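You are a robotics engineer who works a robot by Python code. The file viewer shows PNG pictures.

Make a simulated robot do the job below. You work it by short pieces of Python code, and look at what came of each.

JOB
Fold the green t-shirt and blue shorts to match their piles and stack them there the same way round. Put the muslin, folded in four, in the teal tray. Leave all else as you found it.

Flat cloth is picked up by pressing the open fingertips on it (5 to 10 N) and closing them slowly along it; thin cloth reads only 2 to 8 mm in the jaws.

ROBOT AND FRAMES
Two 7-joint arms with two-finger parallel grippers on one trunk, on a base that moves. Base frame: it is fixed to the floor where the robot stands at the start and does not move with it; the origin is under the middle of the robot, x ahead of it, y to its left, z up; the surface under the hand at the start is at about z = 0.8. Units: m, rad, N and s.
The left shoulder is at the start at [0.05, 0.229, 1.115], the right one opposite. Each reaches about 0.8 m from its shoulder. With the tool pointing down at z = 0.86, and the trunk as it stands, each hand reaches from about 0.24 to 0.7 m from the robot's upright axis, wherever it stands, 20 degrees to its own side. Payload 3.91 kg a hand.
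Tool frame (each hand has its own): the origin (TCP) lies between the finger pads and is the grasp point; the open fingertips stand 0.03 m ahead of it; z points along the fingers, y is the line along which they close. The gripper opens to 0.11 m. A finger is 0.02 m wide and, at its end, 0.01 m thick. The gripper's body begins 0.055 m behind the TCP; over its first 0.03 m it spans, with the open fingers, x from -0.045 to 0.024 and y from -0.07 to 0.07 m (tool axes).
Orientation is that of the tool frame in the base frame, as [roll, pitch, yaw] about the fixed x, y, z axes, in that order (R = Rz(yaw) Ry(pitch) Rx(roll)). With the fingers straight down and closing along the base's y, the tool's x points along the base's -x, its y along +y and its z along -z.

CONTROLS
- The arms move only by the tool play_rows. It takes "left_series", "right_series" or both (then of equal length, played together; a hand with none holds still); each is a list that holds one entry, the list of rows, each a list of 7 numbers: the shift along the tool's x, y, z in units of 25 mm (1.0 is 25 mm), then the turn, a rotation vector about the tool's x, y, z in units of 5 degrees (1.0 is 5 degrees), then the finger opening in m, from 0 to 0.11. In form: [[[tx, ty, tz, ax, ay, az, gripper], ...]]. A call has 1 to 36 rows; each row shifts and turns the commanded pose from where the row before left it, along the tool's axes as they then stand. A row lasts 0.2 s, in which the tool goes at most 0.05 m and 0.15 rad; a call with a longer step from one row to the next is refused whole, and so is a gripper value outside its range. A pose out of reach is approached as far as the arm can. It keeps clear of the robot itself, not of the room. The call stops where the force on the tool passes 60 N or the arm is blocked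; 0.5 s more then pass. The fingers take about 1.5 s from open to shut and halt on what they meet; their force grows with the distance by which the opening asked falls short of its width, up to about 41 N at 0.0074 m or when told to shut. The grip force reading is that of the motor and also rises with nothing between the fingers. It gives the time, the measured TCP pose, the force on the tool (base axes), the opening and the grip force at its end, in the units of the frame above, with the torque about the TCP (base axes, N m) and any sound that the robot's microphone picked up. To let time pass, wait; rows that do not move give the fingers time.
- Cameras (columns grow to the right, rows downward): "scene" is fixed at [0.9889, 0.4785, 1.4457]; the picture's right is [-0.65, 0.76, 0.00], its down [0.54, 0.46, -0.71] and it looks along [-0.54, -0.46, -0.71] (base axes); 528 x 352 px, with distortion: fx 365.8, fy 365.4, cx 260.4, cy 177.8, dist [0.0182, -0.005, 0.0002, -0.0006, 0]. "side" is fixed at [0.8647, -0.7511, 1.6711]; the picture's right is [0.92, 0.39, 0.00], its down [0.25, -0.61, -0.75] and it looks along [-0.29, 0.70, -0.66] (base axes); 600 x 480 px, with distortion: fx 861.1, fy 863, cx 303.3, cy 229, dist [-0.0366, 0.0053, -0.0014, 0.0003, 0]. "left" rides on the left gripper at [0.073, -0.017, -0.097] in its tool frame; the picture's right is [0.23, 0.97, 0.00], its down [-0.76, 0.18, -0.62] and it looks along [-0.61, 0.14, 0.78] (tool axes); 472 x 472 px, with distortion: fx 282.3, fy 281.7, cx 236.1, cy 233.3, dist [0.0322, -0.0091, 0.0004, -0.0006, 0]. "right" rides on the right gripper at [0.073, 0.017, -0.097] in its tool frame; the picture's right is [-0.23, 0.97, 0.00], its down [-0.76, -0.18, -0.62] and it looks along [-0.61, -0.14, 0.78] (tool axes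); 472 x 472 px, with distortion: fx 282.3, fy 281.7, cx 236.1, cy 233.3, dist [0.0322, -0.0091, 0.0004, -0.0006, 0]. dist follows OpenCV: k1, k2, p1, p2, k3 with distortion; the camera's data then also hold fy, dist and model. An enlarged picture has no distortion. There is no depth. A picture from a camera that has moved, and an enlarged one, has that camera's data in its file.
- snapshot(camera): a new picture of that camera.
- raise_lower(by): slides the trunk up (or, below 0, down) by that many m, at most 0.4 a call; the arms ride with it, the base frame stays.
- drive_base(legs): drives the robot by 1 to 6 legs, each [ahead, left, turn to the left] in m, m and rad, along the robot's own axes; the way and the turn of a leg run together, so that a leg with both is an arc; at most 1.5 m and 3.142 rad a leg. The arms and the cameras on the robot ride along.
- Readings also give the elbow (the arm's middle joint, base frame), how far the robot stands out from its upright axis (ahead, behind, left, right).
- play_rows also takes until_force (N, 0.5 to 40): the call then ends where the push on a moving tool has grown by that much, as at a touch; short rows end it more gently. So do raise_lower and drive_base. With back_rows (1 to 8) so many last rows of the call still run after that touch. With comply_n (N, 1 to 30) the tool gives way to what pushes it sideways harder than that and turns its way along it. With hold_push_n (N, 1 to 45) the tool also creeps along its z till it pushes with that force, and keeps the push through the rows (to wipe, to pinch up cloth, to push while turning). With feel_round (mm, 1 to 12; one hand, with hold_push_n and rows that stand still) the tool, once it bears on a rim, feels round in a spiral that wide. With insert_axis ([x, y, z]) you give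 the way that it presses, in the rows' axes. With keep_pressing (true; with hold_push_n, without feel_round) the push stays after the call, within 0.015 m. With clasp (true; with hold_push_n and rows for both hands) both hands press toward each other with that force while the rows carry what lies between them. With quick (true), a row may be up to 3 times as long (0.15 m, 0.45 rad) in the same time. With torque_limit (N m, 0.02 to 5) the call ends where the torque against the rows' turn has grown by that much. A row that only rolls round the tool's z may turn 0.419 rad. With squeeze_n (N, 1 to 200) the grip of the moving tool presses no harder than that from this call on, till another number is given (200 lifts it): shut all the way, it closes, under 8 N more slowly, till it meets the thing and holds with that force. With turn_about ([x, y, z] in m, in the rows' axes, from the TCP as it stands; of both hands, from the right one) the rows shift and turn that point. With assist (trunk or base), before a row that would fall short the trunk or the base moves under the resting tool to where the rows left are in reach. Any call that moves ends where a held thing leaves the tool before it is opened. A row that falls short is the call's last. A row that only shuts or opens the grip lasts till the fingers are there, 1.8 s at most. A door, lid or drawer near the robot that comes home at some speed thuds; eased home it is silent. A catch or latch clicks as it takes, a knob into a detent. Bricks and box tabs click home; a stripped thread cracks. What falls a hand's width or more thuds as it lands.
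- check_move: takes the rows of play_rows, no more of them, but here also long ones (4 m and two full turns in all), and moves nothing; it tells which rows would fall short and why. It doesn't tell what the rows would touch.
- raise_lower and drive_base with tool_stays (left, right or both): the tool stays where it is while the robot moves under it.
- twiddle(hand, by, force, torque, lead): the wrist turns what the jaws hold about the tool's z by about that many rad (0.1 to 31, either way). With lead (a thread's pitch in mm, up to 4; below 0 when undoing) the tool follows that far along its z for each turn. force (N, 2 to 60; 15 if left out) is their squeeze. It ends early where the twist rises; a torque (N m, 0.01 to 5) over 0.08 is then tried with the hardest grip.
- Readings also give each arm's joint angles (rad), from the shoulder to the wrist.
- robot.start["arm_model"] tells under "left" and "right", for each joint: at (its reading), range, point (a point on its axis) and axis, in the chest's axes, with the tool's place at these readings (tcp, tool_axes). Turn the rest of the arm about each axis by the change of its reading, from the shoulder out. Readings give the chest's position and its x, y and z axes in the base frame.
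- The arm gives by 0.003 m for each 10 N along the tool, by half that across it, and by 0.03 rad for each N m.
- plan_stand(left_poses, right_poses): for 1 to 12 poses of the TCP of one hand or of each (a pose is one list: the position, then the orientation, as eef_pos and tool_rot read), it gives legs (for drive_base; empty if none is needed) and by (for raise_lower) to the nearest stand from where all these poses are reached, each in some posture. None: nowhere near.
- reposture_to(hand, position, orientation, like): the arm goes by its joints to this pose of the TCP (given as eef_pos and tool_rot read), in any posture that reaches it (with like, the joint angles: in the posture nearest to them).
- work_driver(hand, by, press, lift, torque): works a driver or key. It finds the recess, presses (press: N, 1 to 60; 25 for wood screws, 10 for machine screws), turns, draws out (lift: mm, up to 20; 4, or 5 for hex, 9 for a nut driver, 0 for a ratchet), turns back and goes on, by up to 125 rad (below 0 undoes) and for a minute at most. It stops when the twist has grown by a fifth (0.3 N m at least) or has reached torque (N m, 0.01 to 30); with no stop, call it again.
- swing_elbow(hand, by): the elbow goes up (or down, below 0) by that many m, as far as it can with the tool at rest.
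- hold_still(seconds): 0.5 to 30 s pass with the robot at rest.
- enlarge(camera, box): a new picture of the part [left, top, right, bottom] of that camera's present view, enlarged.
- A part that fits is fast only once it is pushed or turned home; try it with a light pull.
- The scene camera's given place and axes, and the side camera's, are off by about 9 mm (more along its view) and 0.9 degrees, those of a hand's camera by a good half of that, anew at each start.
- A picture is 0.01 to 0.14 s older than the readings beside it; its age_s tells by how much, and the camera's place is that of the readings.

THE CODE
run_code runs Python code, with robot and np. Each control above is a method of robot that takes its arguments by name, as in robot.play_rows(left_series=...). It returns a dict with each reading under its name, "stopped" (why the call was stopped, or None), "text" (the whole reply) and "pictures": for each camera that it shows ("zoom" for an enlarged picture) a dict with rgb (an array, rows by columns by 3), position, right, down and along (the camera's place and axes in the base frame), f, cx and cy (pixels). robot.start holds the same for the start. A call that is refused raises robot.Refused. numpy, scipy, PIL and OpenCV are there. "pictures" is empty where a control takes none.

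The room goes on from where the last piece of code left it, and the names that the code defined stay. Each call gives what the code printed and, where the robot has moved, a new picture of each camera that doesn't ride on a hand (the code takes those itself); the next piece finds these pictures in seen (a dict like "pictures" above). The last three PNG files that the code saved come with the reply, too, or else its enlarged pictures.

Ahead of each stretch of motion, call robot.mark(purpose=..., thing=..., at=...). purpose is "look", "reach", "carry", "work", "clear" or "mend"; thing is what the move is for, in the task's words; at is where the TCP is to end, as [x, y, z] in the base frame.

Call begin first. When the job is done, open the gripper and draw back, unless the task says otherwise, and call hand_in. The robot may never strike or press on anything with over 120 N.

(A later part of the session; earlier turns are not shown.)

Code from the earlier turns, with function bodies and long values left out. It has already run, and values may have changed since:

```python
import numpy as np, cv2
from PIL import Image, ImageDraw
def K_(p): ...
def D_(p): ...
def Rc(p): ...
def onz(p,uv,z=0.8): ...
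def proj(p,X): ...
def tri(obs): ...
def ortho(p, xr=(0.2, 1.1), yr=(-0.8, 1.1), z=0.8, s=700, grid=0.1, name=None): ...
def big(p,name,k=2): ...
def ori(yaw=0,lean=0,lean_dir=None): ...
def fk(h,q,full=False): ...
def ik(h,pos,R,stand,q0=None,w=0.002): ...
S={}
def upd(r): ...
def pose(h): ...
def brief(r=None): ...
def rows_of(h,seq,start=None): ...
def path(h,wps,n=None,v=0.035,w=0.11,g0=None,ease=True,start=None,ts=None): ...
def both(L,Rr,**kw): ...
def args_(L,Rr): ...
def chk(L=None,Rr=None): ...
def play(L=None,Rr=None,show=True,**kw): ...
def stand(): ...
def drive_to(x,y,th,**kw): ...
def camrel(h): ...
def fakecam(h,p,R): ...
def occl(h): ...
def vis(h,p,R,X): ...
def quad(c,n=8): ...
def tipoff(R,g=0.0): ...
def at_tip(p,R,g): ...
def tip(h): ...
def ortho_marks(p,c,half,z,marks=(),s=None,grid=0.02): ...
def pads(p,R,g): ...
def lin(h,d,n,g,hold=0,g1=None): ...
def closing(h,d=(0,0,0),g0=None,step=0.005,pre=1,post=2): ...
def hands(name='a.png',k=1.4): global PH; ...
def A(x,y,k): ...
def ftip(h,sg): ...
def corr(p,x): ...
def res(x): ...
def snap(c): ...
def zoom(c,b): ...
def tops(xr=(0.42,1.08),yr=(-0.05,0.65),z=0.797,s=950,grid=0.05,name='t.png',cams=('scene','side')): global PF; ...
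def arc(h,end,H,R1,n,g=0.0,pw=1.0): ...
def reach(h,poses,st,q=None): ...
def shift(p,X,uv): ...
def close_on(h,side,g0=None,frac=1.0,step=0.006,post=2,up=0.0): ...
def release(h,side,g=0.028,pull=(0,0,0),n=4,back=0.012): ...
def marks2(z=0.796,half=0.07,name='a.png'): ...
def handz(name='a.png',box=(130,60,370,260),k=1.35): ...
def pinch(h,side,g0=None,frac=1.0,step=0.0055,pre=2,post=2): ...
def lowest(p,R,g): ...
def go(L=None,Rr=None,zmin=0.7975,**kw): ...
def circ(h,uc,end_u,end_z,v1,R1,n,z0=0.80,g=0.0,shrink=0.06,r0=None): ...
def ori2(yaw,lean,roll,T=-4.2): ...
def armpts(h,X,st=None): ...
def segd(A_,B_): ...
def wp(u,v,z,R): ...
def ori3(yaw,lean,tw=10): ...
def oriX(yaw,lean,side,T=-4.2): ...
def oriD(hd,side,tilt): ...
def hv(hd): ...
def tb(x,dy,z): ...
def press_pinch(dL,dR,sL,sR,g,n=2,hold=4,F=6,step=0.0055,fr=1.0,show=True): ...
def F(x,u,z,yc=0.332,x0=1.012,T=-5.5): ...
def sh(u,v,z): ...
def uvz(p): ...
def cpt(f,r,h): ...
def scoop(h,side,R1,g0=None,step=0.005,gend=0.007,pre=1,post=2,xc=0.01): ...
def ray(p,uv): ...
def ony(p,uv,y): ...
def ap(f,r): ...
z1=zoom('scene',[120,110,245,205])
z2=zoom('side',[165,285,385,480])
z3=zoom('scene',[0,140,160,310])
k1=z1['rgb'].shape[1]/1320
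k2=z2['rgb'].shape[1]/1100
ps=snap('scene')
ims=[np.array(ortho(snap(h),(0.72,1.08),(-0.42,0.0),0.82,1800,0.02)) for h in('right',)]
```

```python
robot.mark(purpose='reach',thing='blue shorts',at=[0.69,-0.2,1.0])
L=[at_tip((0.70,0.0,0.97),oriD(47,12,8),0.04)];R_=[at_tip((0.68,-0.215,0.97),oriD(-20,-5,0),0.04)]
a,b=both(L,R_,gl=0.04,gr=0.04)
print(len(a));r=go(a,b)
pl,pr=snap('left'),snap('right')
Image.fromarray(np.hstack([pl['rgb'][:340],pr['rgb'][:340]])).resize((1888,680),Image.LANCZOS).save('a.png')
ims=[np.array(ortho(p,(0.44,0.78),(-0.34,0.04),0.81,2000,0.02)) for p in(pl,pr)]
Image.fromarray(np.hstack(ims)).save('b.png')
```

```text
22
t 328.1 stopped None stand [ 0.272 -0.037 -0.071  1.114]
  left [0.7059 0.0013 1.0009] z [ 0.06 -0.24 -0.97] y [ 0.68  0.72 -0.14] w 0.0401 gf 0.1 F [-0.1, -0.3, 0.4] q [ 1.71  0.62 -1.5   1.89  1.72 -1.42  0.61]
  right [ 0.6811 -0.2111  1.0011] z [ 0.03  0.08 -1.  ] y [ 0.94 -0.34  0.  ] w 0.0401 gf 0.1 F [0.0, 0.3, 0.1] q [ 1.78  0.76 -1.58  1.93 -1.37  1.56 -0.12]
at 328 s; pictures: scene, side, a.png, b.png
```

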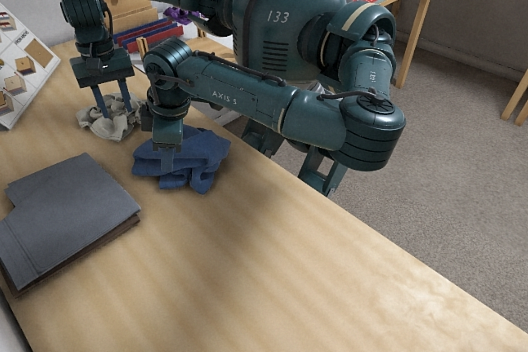

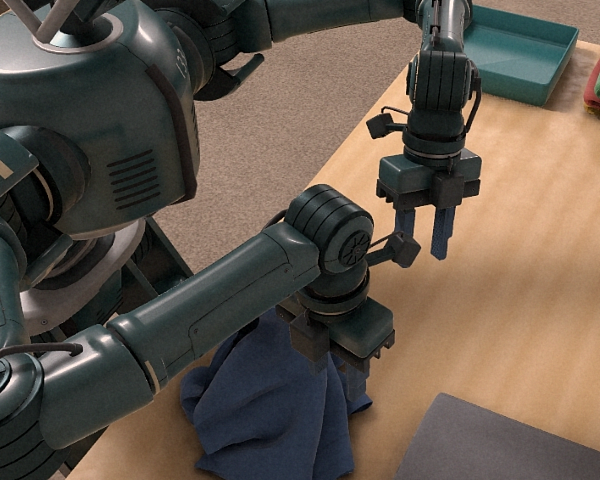

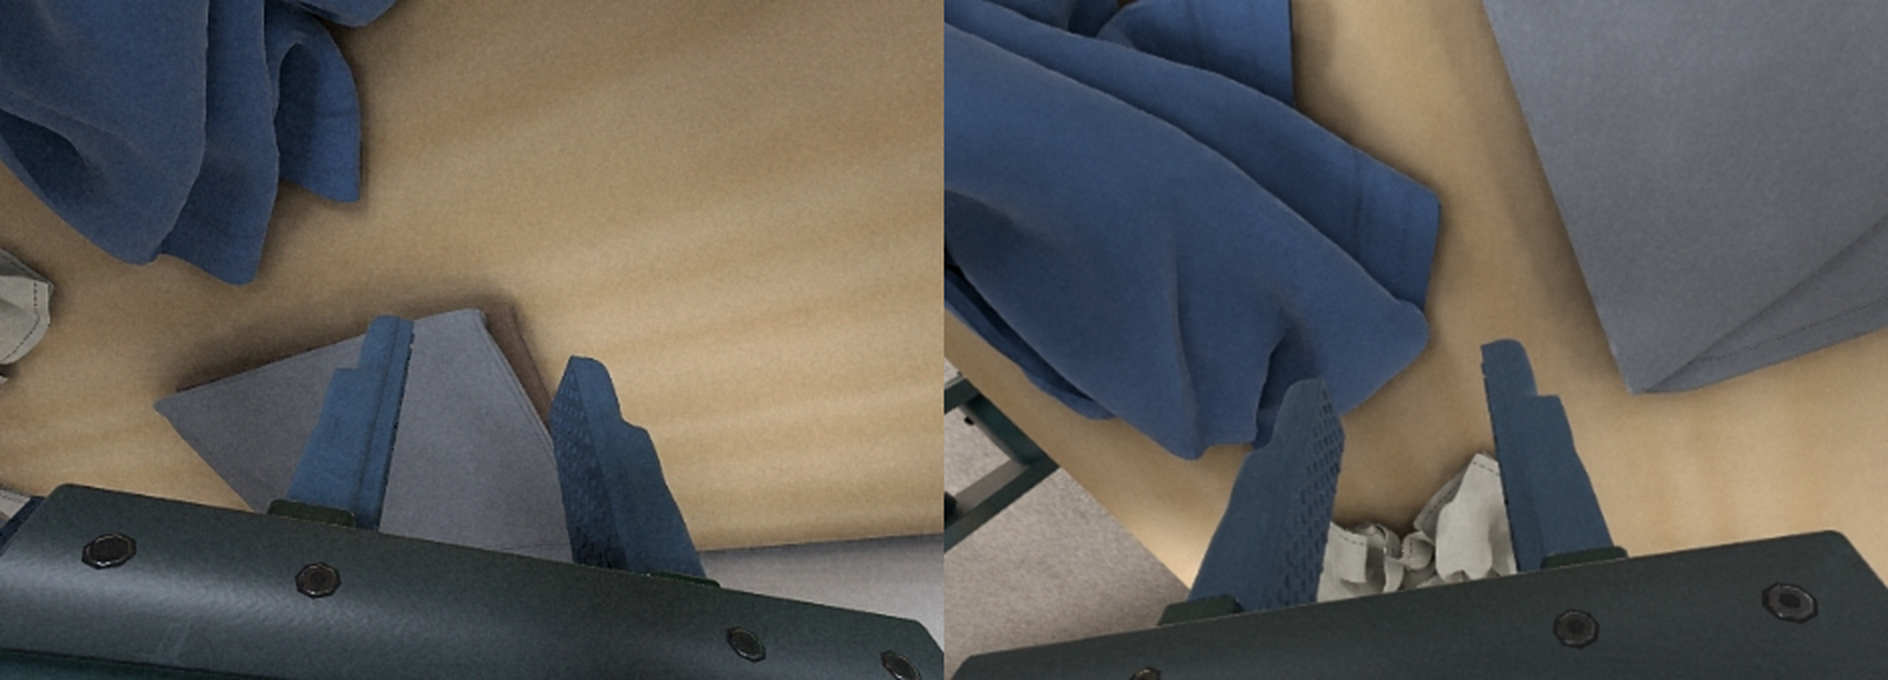

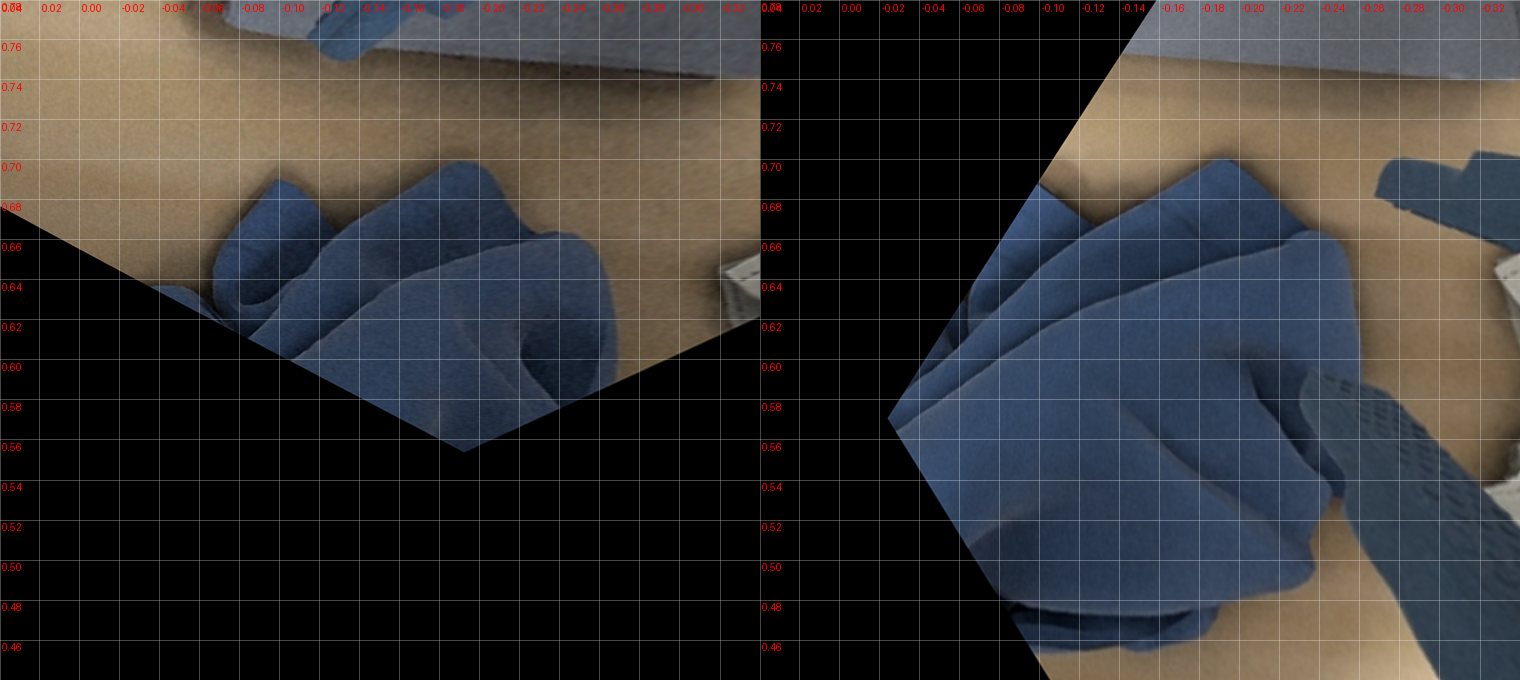

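```python
robot.mark(purpose='reach',thing='blue shorts',at=[0.695,-0.197,0.83])
RA=oriD(-22,0,6)
b=path('right',[at_tip((0.698,-0.198,0.89),RA,0.038),at_tip((0.694,-0.197,0.835),RA,0.038)],v=0.025)
r=go(None,b)
ortho_marks(snap('right'),tip('right'),0.06,0.802,pads(*pose('right'),S['right_width'])).save('a.png');handz('b.png',box=(100,40,400,280))
```

```text
t 330.2 stopped None stand [ 0.272 -0.037 -0.071  1.114]
  left [0.7058 0.0014 1.0012] z [ 0.06 -0.24 -0.97] y [ 0.68  0.72 -0.14] w 0.0401 gf 0.0 F [0.0, -0.1, 0.5] q [ 1.73  0.63 -1.53  1.89  1.73 -1.4   0.61]
  right [ 0.6962 -0.1982  0.8646] z [-0.1   0.04 -0.99] y [ 0.92 -0.38 -0.1 ] w 0.037 gf 0.1 F [-0.1, 0.4, 0.5] q [ 1.55  0.63 -1.74  1.76 -1.52  1.42 -0.13]
at 330 s; pictures: scene, side, a.png, b.png
```

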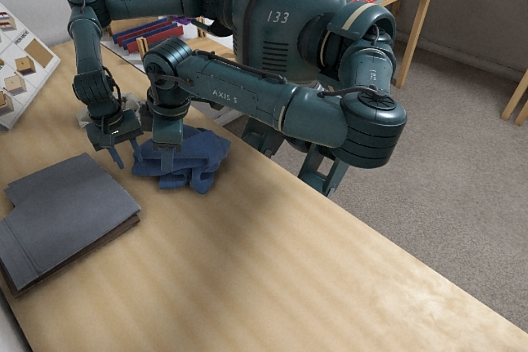

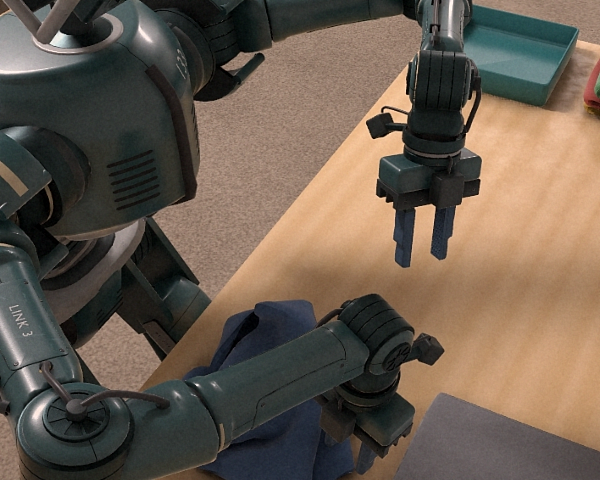

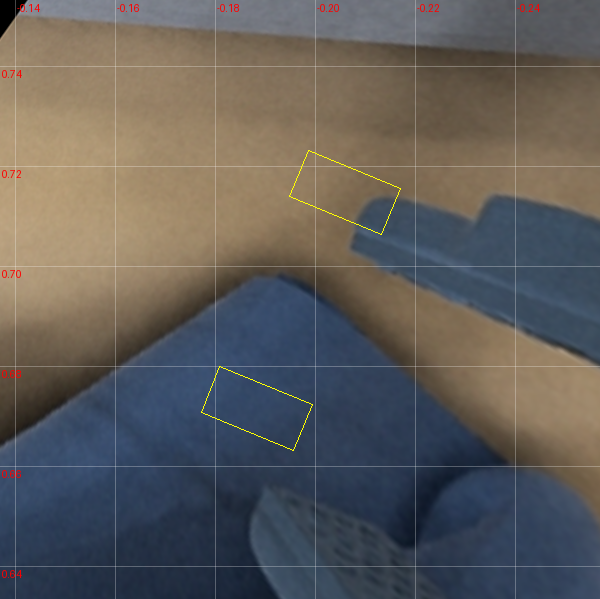

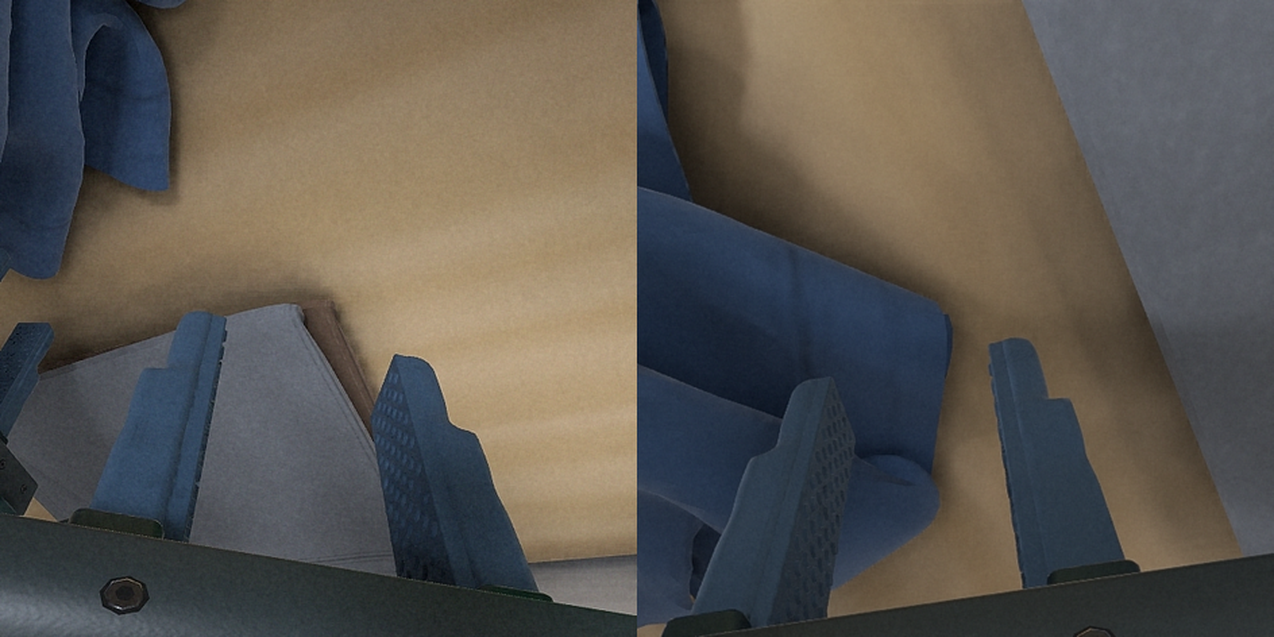

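```python
RA=oriD(-24,0,4)
r=go(None,path('right',[at_tip((0.690,-0.1955,0.805),RA,0.038)],n=3))
r=press_pinch(None,(0,0,-0.006),0,-1,0.038)
```

```text
t 331.3 stopped None stand [ 0.272 -0.037 -0.071  1.114]
  left [0.7059 0.0012 1.0009] z [ 0.06 -0.24 -0.97] y [ 0.68  0.72 -0.14] w 0.0401 gf 0.0 F [0.1, -0.2, 0.4] q [ 1.73  0.62 -1.53  1.89  1.73 -1.4   0.61]
  right [ 0.6922 -0.1962  0.8348] z [-0.06  0.03 -1.  ] y [ 0.91 -0.4  -0.07] w 0.037 gf 0.0 F [-0.3, 0.3, 0.8] q [ 1.5   0.63 -1.77  1.78 -1.6   1.35 -0.07]
t 332.6 stopped None stand [ 0.272 -0.037 -0.071  1.114]
  left [0.7056 0.0013 1.001 ] z [ 0.06 -0.24 -0.97] y [ 0.68  0.72 -0.14] w 0.0401 gf 0.1 F [0.1, -0.3, 0.5] q [ 1.73  0.62 -1.53  1.89  1.73 -1.4   0.61]
  right [ 0.6926 -0.1959  0.8306] z [-0.07  0.03 -1.  ] y [ 0.91 -0.4  -0.07] w 0.037 gf 0.2 F [-0.5, -0.5, 6.0] q [ 1.49  0.62 -1.77  1.78 -1.61  1.34 -0.07]
[array([ 0.6905, -0.1952,  0.8007])]
t 334.9 stopped None stand [ 0.272 -0.037 -0.071  1.114]
  left [0.7057 0.0013 1.0011] z [ 0.06 -0.24 -0.97] y [ 0.68  0.72 -0.14] w 0.0401 gf 0.0 F [0.2, -0.4, 0.2] q [ 1.73  0.62 -1.53  1.89  1.73 -1.4   0.61]
  right [ 0.6771 -0.1886  0.8324] z [-0.07  0.03 -1.  ] y [ 0.91 -0.4  -0.07] w 0.0067 gf 8.5 F [1.0, 0.0, 6.5] q [ 1.5   0.63 -1.77  1.84 -1.62  1.35 -0.02]
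[array([ 0.675 , -0.1879,  0.8025])]
at 335 s; pictures: scene, side, b.png, a.png
```

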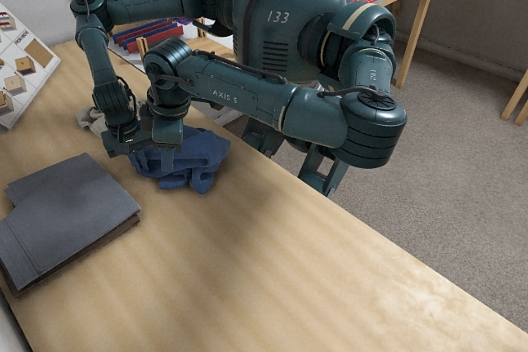

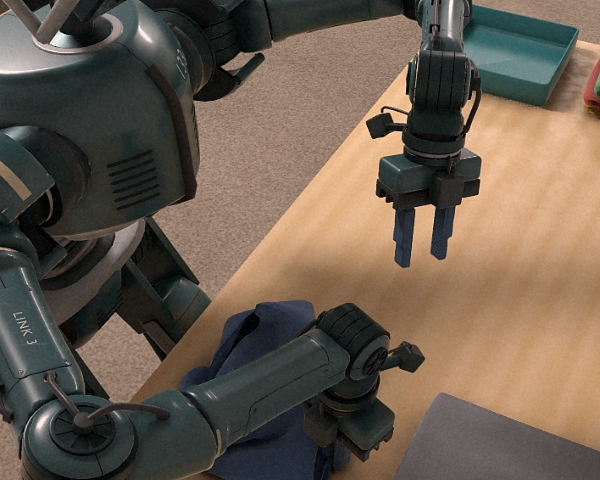

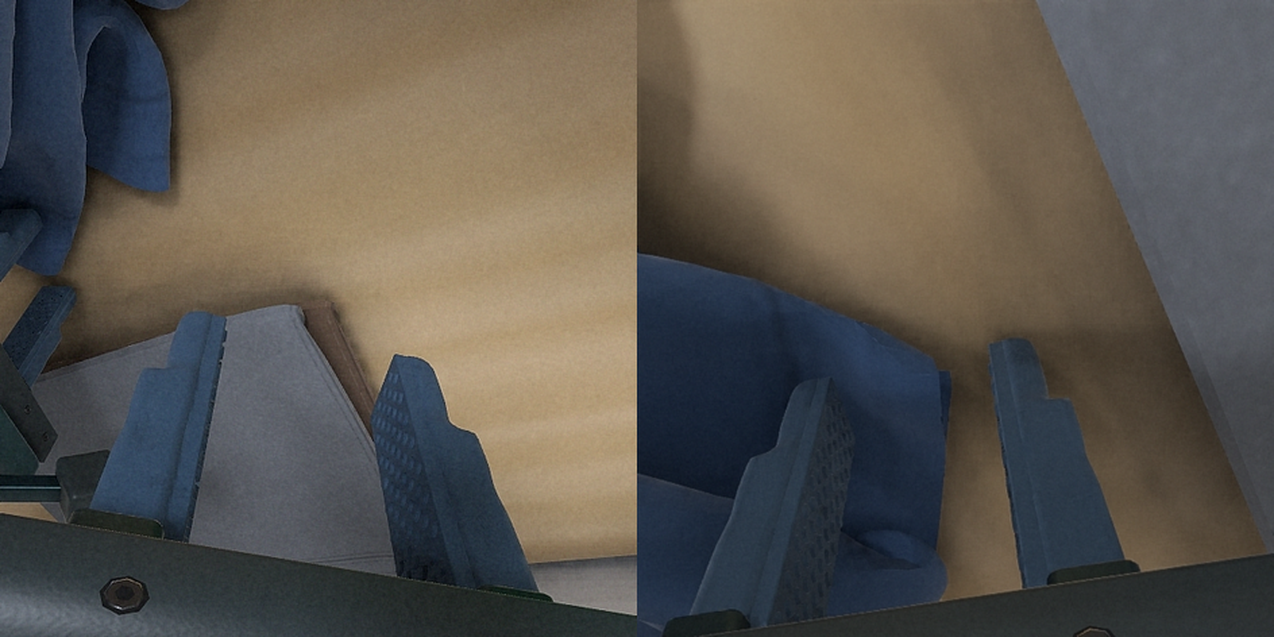

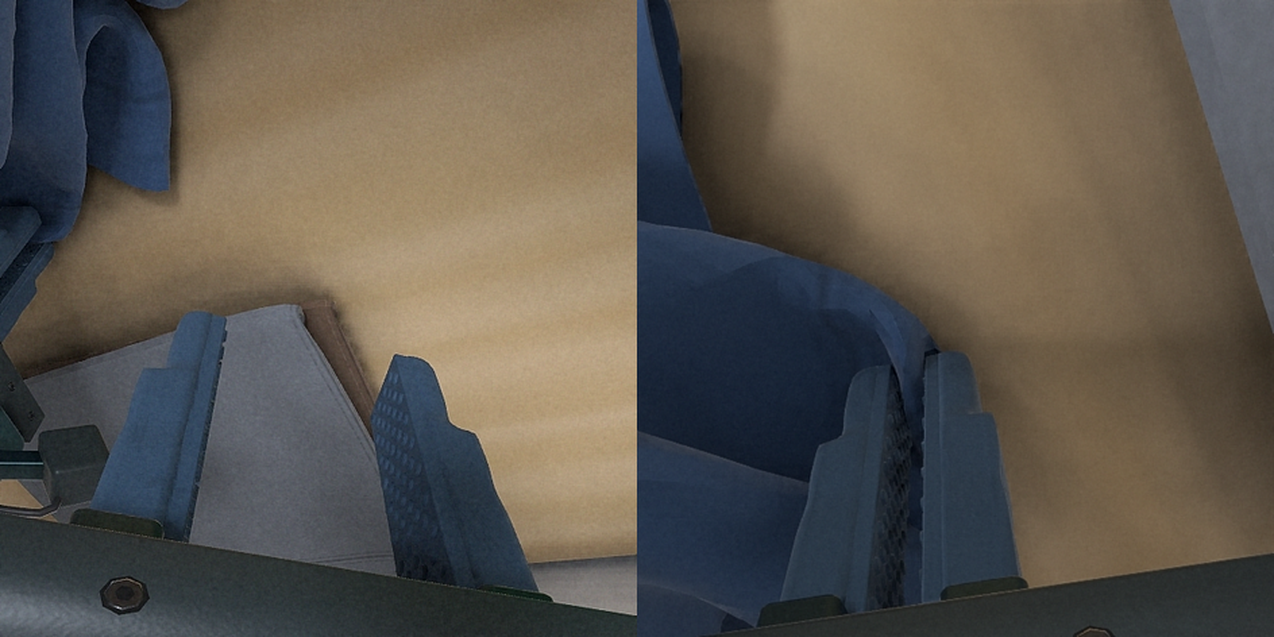

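```python
robot.mark(purpose='reach',thing='blue shorts',at=[0.685,-0.085,0.83])
RB=oriD(40,14,6)
L=[at_tip((0.695,-0.045,0.91),RB,0.04),at_tip((0.682,-0.082,0.84),RB,0.04)]
R_=[at_tip((0.688,-0.203,0.825),oriD(-50,-8,-2),0),at_tip((0.70,-0.225,0.84),oriD(-80,-8,8),0)]
a,b=both(L,R_,gl=0.04,gr=0,n=12)
r=go(a,b)
ortho_marks(snap('left'),tip('left'),0.06,0.802,pads(*pose('left'),S['left_width'])).save('a.png');hands('b.png')
```

```text
t 337.8 stopped None stand [ 0.272 -0.037 -0.071  1.114]
  left [ 0.6862 -0.0817  0.8711] z [ 0.08 -0.26 -0.96] y [ 0.76  0.64 -0.11] w 0.0401 gf 0.1 F [0.2, -0.6, 0.4] q [ 1.51  0.38 -1.69  1.83  1.4  -1.18  0.69]
  right [ 0.7054 -0.2287  0.8688] z [ 0.11  0.16 -0.98] y [ 0.17 -0.98 -0.14] w 0.006 gf 4.9 F [-0.8, 0.7, 0.0] q [ 1.48  0.84 -1.65  1.92 -1.69  1.26  0.86]
at 338 s; pictures: scene, side, a.png, b.png
```

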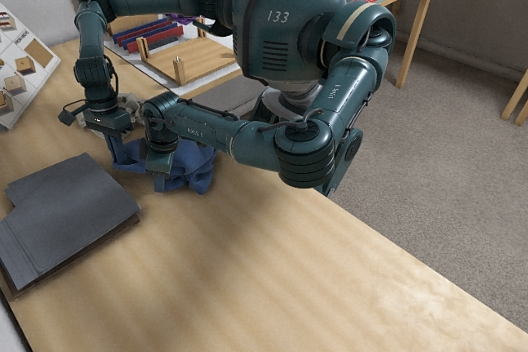

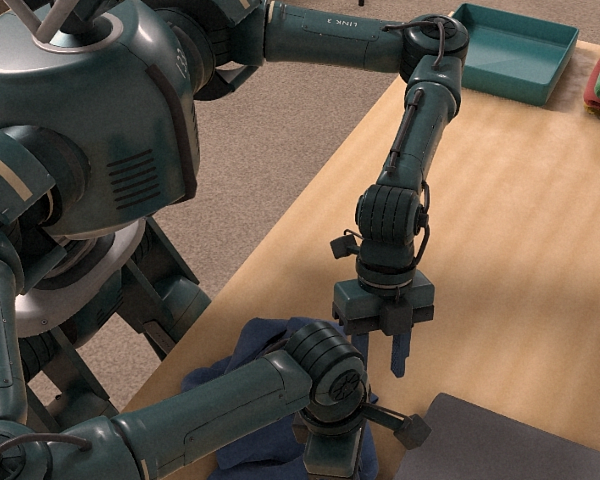

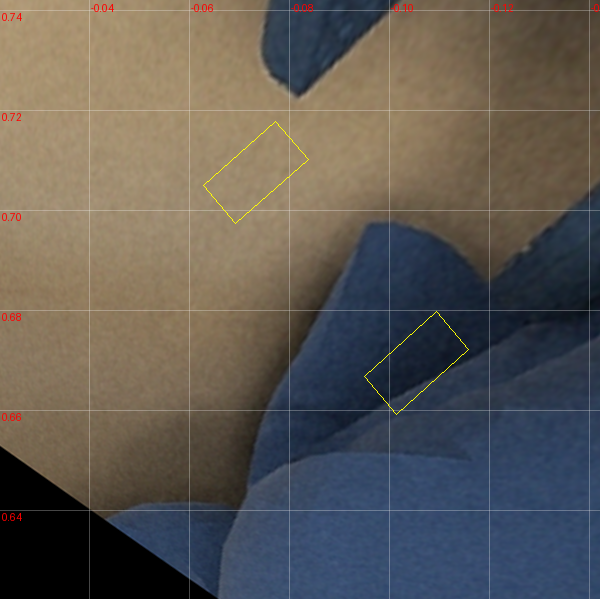

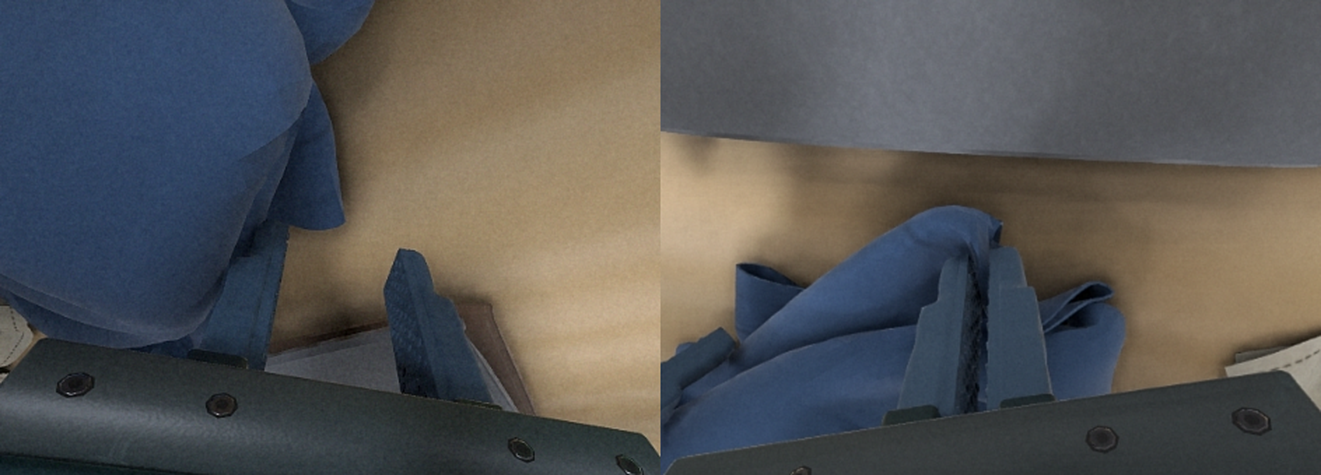

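```python
RB=oriD(32,12,6)
a=path('left',[at_tip((0.694,-0.083,0.825),RB,0.036),at_tip((0.6905,-0.083,0.805),RB,0.036)],n=4)
b=lin('right',(-0.008,-0.004,0.02),4,0.0)
r=go(a,b,squeeze_n=40)
ortho_marks(snap('left'),tip('left'),0.05,0.80,pads(*pose('left'),S['left_width'])).save('a.png');hands('b.png')
```

```text
t 340.0 stopped None stand [ 0.272 -0.037 -0.071  1.114]
  left [ 0.6951 -0.0844  0.8364] z [ 0.03 -0.23 -0.97] y [ 0.85  0.53 -0.1 ] w 0.037 gf 0.0 F [0.2, -0.3, 0.8] q [ 1.45  0.34 -1.72  1.71  1.43 -1.17  0.47]
  right [ 0.6969 -0.2326  0.8881] z [ 0.11  0.15 -0.98] y [ 0.17 -0.98 -0.13] w 0.006 gf 5.0 F [-0.7, 0.7, -0.6] q [ 1.53  0.87 -1.66  1.96 -1.65  1.28  0.87]
at 341 s; pictures: scene, side, a.png, b.png
```

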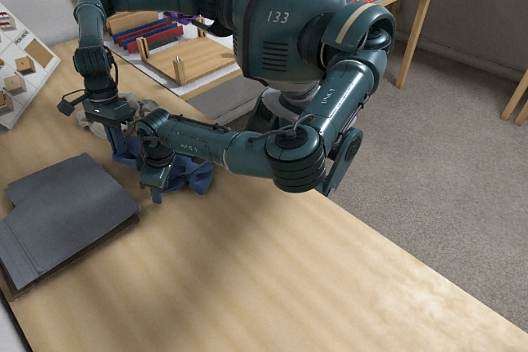

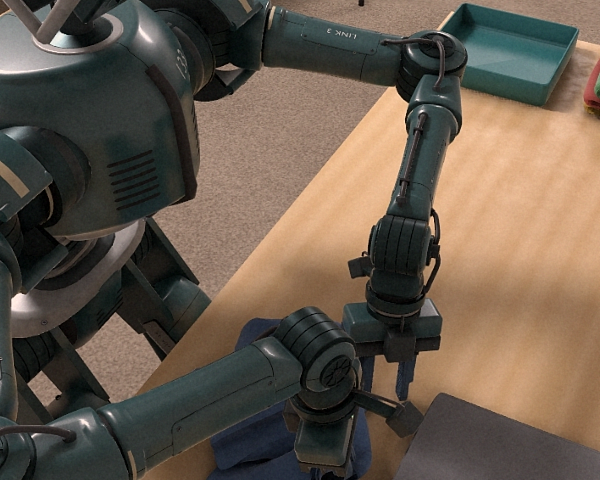

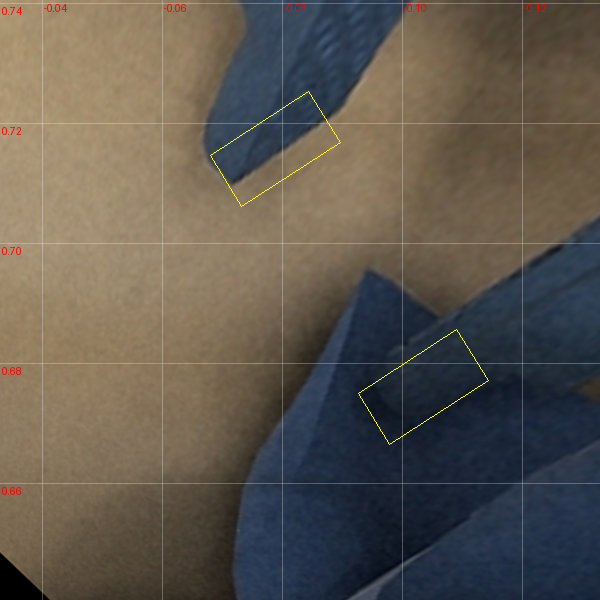

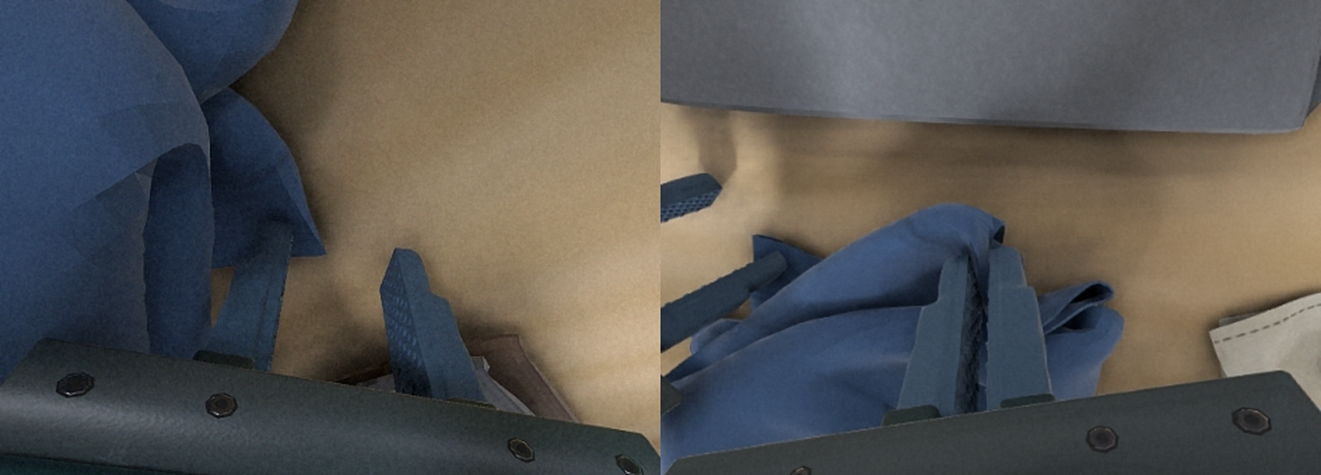

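```python
def closing(h,d=(0,0,0),g0=None,step=0.005,pre=1,post=2):
    p,R=pose(h);g0=g0 or round(S[h+'_width'],3);n=int(round(g0/step));out=[(p,R,g0)]*pre
    for i in range(n):
        gi=g0*(1-(i+1)/n)
        if gi<0.0125: break
        out.append((p+np.array(d)*(i+1)/n,R,gi))
    return out+[(p+np.array(d)*0.9,R,0.0)]+[(p+np.array(d),R,0.0)]*post
t=tip('left')
a=path('left',[at_tip(t+[-0.002,0,0.005],RB,0.036),at_tip((t[0]-0.011,t[1]+0.001,0.808),RB,0.036),at_tip((t[0]-0.012,t[1]+0.001,0.804),RB,0.036)],n=3)
r=go(a,None)
r=press_pinch((0,0,-0.005),None,-1,0,0.036)
```

```text
t 344.4 stopped None stand [ 0.272 -0.037 -0.071  1.114]
  left [ 0.6834 -0.0828  0.8357] z [ 0.02 -0.23 -0.97] y [ 0.84  0.53 -0.11] w 0.037 gf 0.1 F [0.4, -0.3, 0.4] q [ 1.45  0.35 -1.72  1.76  1.41 -1.17  0.5 ]
  right [ 0.6969 -0.2326  0.8879] z [ 0.11  0.15 -0.98] y [ 0.17 -0.98 -0.13] w 0.006 gf 5.4 F [-0.6, 0.6, -0.5] q [ 1.53  0.87 -1.66  1.96 -1.65  1.28  0.87]
t 345.8 stopped None stand [ 0.272 -0.037 -0.071  1.114]
  left [ 0.6834 -0.0836  0.8314] z [ 0.03 -0.23 -0.97] y [ 0.84  0.53 -0.1 ] w 0.037 gf 0.1 F [-0.5, 0.4, 4.8] q [ 1.44  0.35 -1.73  1.75  1.4  -1.16  0.5 ]
  right [ 0.6963 -0.2328  0.8873] z [ 0.11  0.15 -0.98] y [ 0.17 -0.98 -0.13] w 0.006 gf 4.9 F [-0.8, 1.0, -0.4] q [ 1.53  0.87 -1.66  1.96 -1.65  1.28  0.87]
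[array([ 0.6788, -0.0823,  0.8001])]
t 348.3 stopped None stand [ 0.272 -0.037 -0.071  1.114]
  left [ 0.6704 -0.0919  0.832 ] z [ 0.02 -0.23 -0.97] y [ 0.84  0.53 -0.11] w 0.0055 gf 6.3 F [1.6, 0.8, 5.3] q [ 1.44  0.32 -1.73  1.78  1.38 -1.17  0.56]
  right [ 0.6965 -0.2328  0.8874] z [ 0.11  0.15 -0.98] y [ 0.17 -0.98 -0.13] w 0.006 gf 4.7 F [-0.6, 0.8, -0.1] q [ 1.53  0.87 -1.66  1.96 -1.65  1.28  0.87]
[array([ 0.6657, -0.0907,  0.8008])]
at 349 s; pictures: scene, side, b.png, a.png
```

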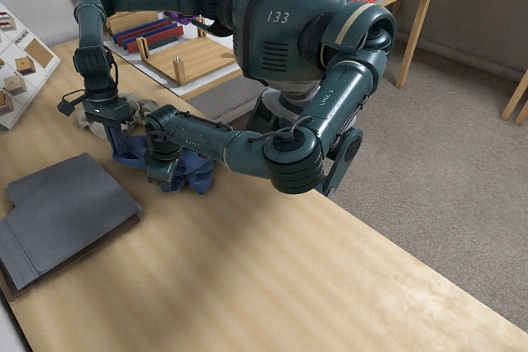

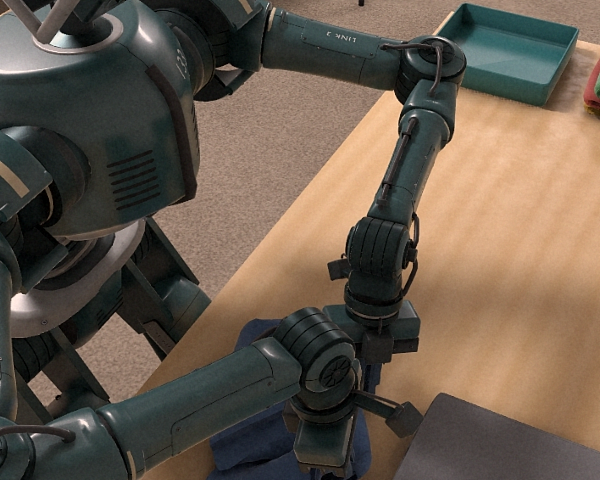

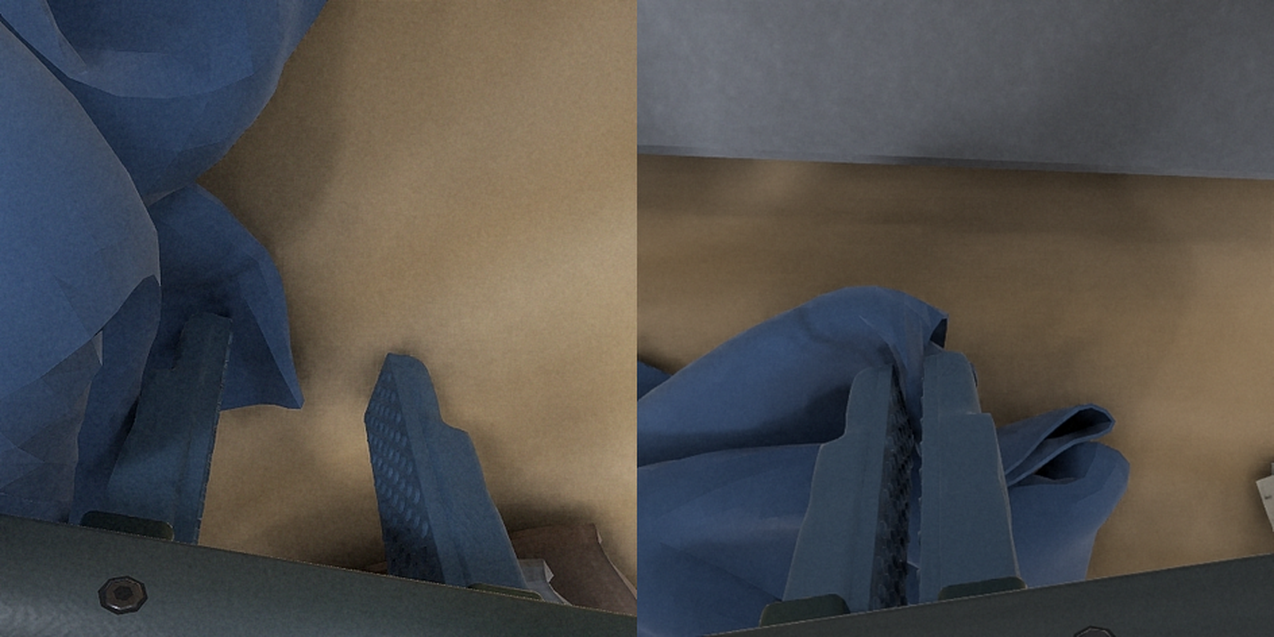

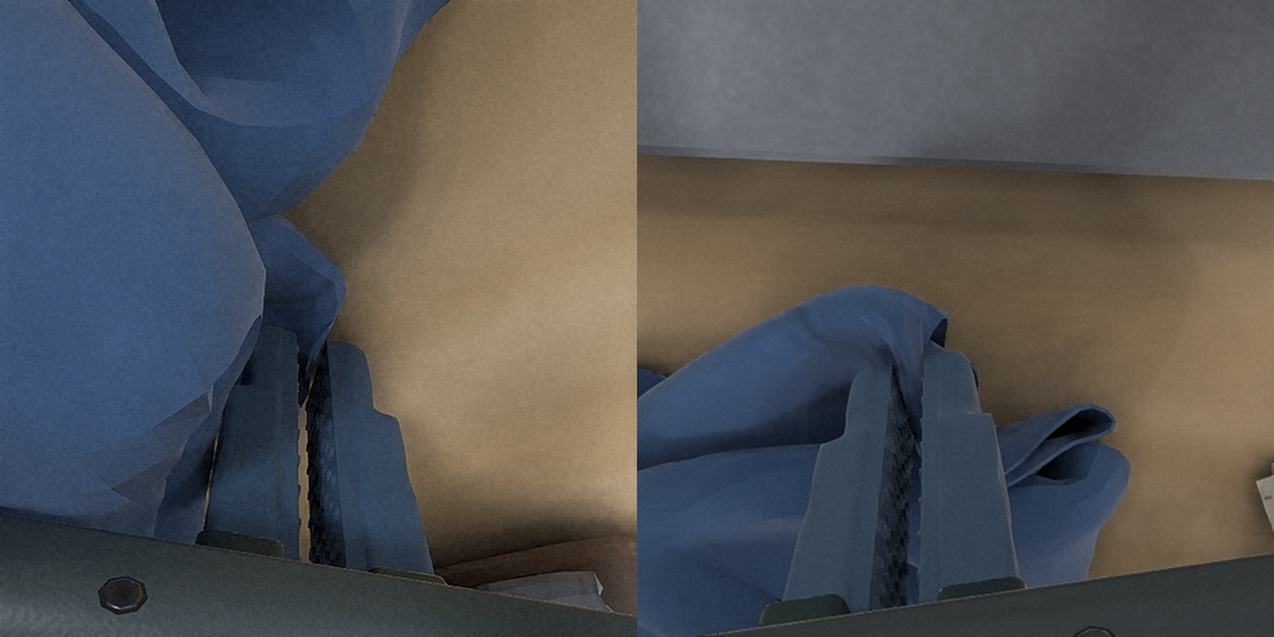

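```python
robot.mark(purpose='work',thing='blue shorts',at=[0.70,0.10,1.13])
L=[at_tip((0.685,-0.07,0.86),oriD(38,15,8),0),at_tip((0.70,0.01,0.98),oriD(52,22,10),0),at_tip((0.71,0.09,1.10),oriD(62,30,12),0)]
R_=[at_tip((0.70,-0.225,0.92),oriD(-100,-2,10),0),at_tip((0.70,-0.19,1.01),oriD(-130,5,16),0),at_tip((0.695,-0.16,1.10),oriD(-158,5,25),0)]
a,b=both(L,R_,gl=0,gr=0,v=0.024)
print(len(a));r=go(a,b)
hands('b.png');big(snap('scene'),'a.png',2)
```

```text
19
t 353.0 stopped None stand [ 0.272 -0.037 -0.071  1.114]
  left [0.7087 0.0968 1.128 ] z [ 0.35 -0.4  -0.85] y [ 0.46  0.86 -0.21] w 0.0024 gf 40.5 F [-0.5, -4.5, 0.0] q [ 1.87  1.   -1.3   2.05  1.78 -1.42  0.76]
  right [ 0.6821 -0.161   1.128 ] z [ 0.36  0.25 -0.9 ] y [-0.84 -0.34 -0.43] w 0.0065 gf 5.9 F [-0.3, 3.8, -0.8] q [ 1.98  0.74 -1.41  2.   -1.38  1.47  2.42]
at 354 s; pictures: scene, side, b.png, a.png
```

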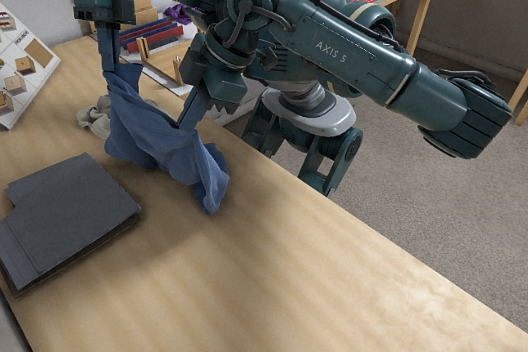

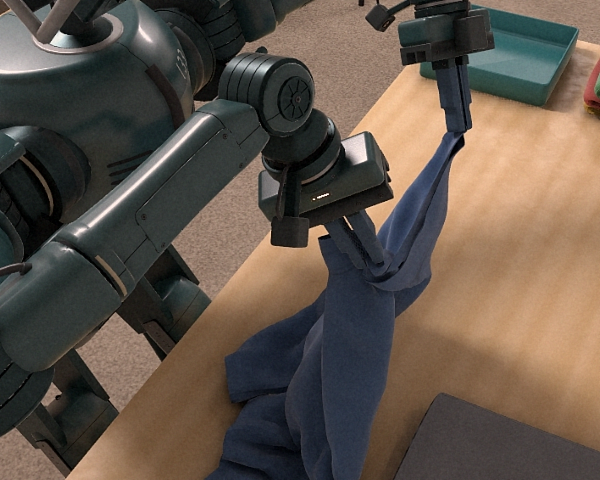

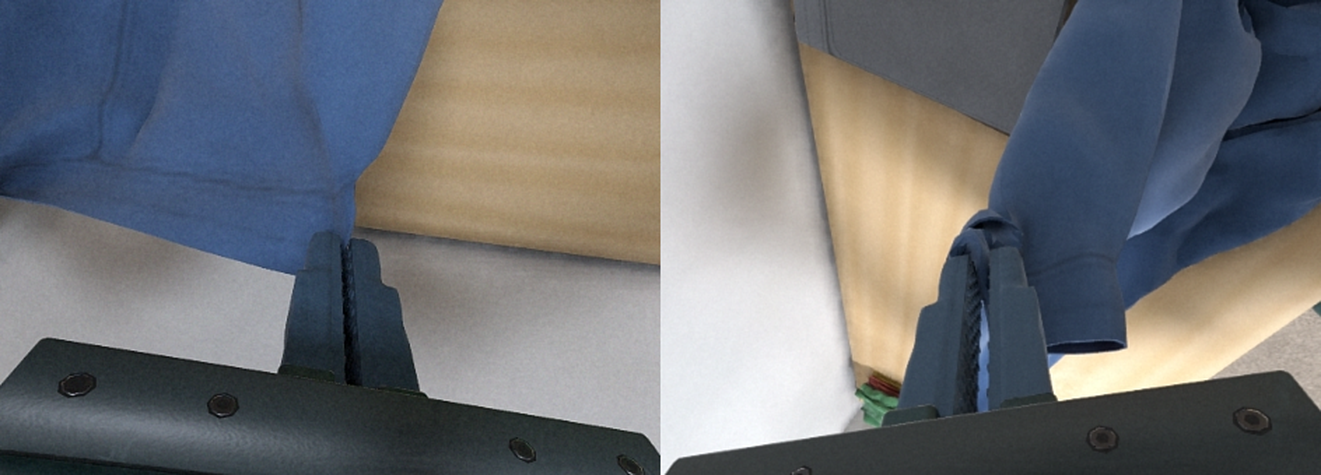

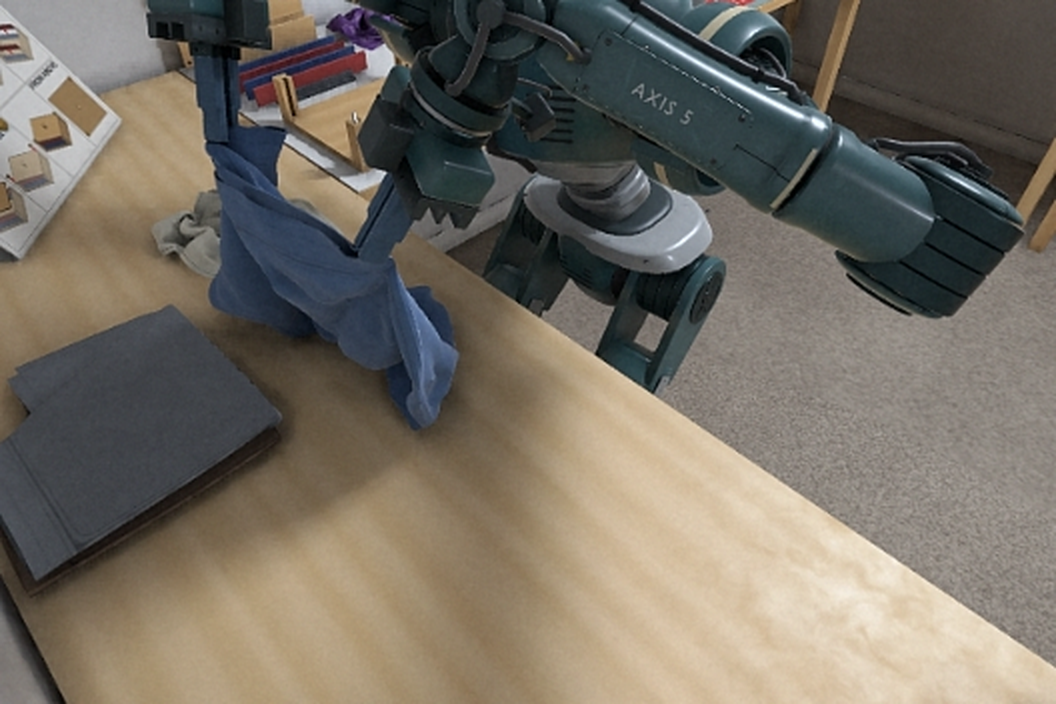

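```python
z2=zoom('side',[270,110,490,330]);Image.fromarray(z2['rgb']).resize((1100,880),Image.LANCZOS).save('a.png')
z1=zoom('scene',[85,45,245,220]);Image.fromarray(z1['rgb']).resize((1320,880),Image.LANCZOS).save('b.png')
z3=zoom('right',[170,60,400,290]);Image.fromarray(z3['rgb']).resize((880,880),Image.LANCZOS).save('t.png')
```

```text
at 354 s; pictures: a.png, b.png, t.png
```

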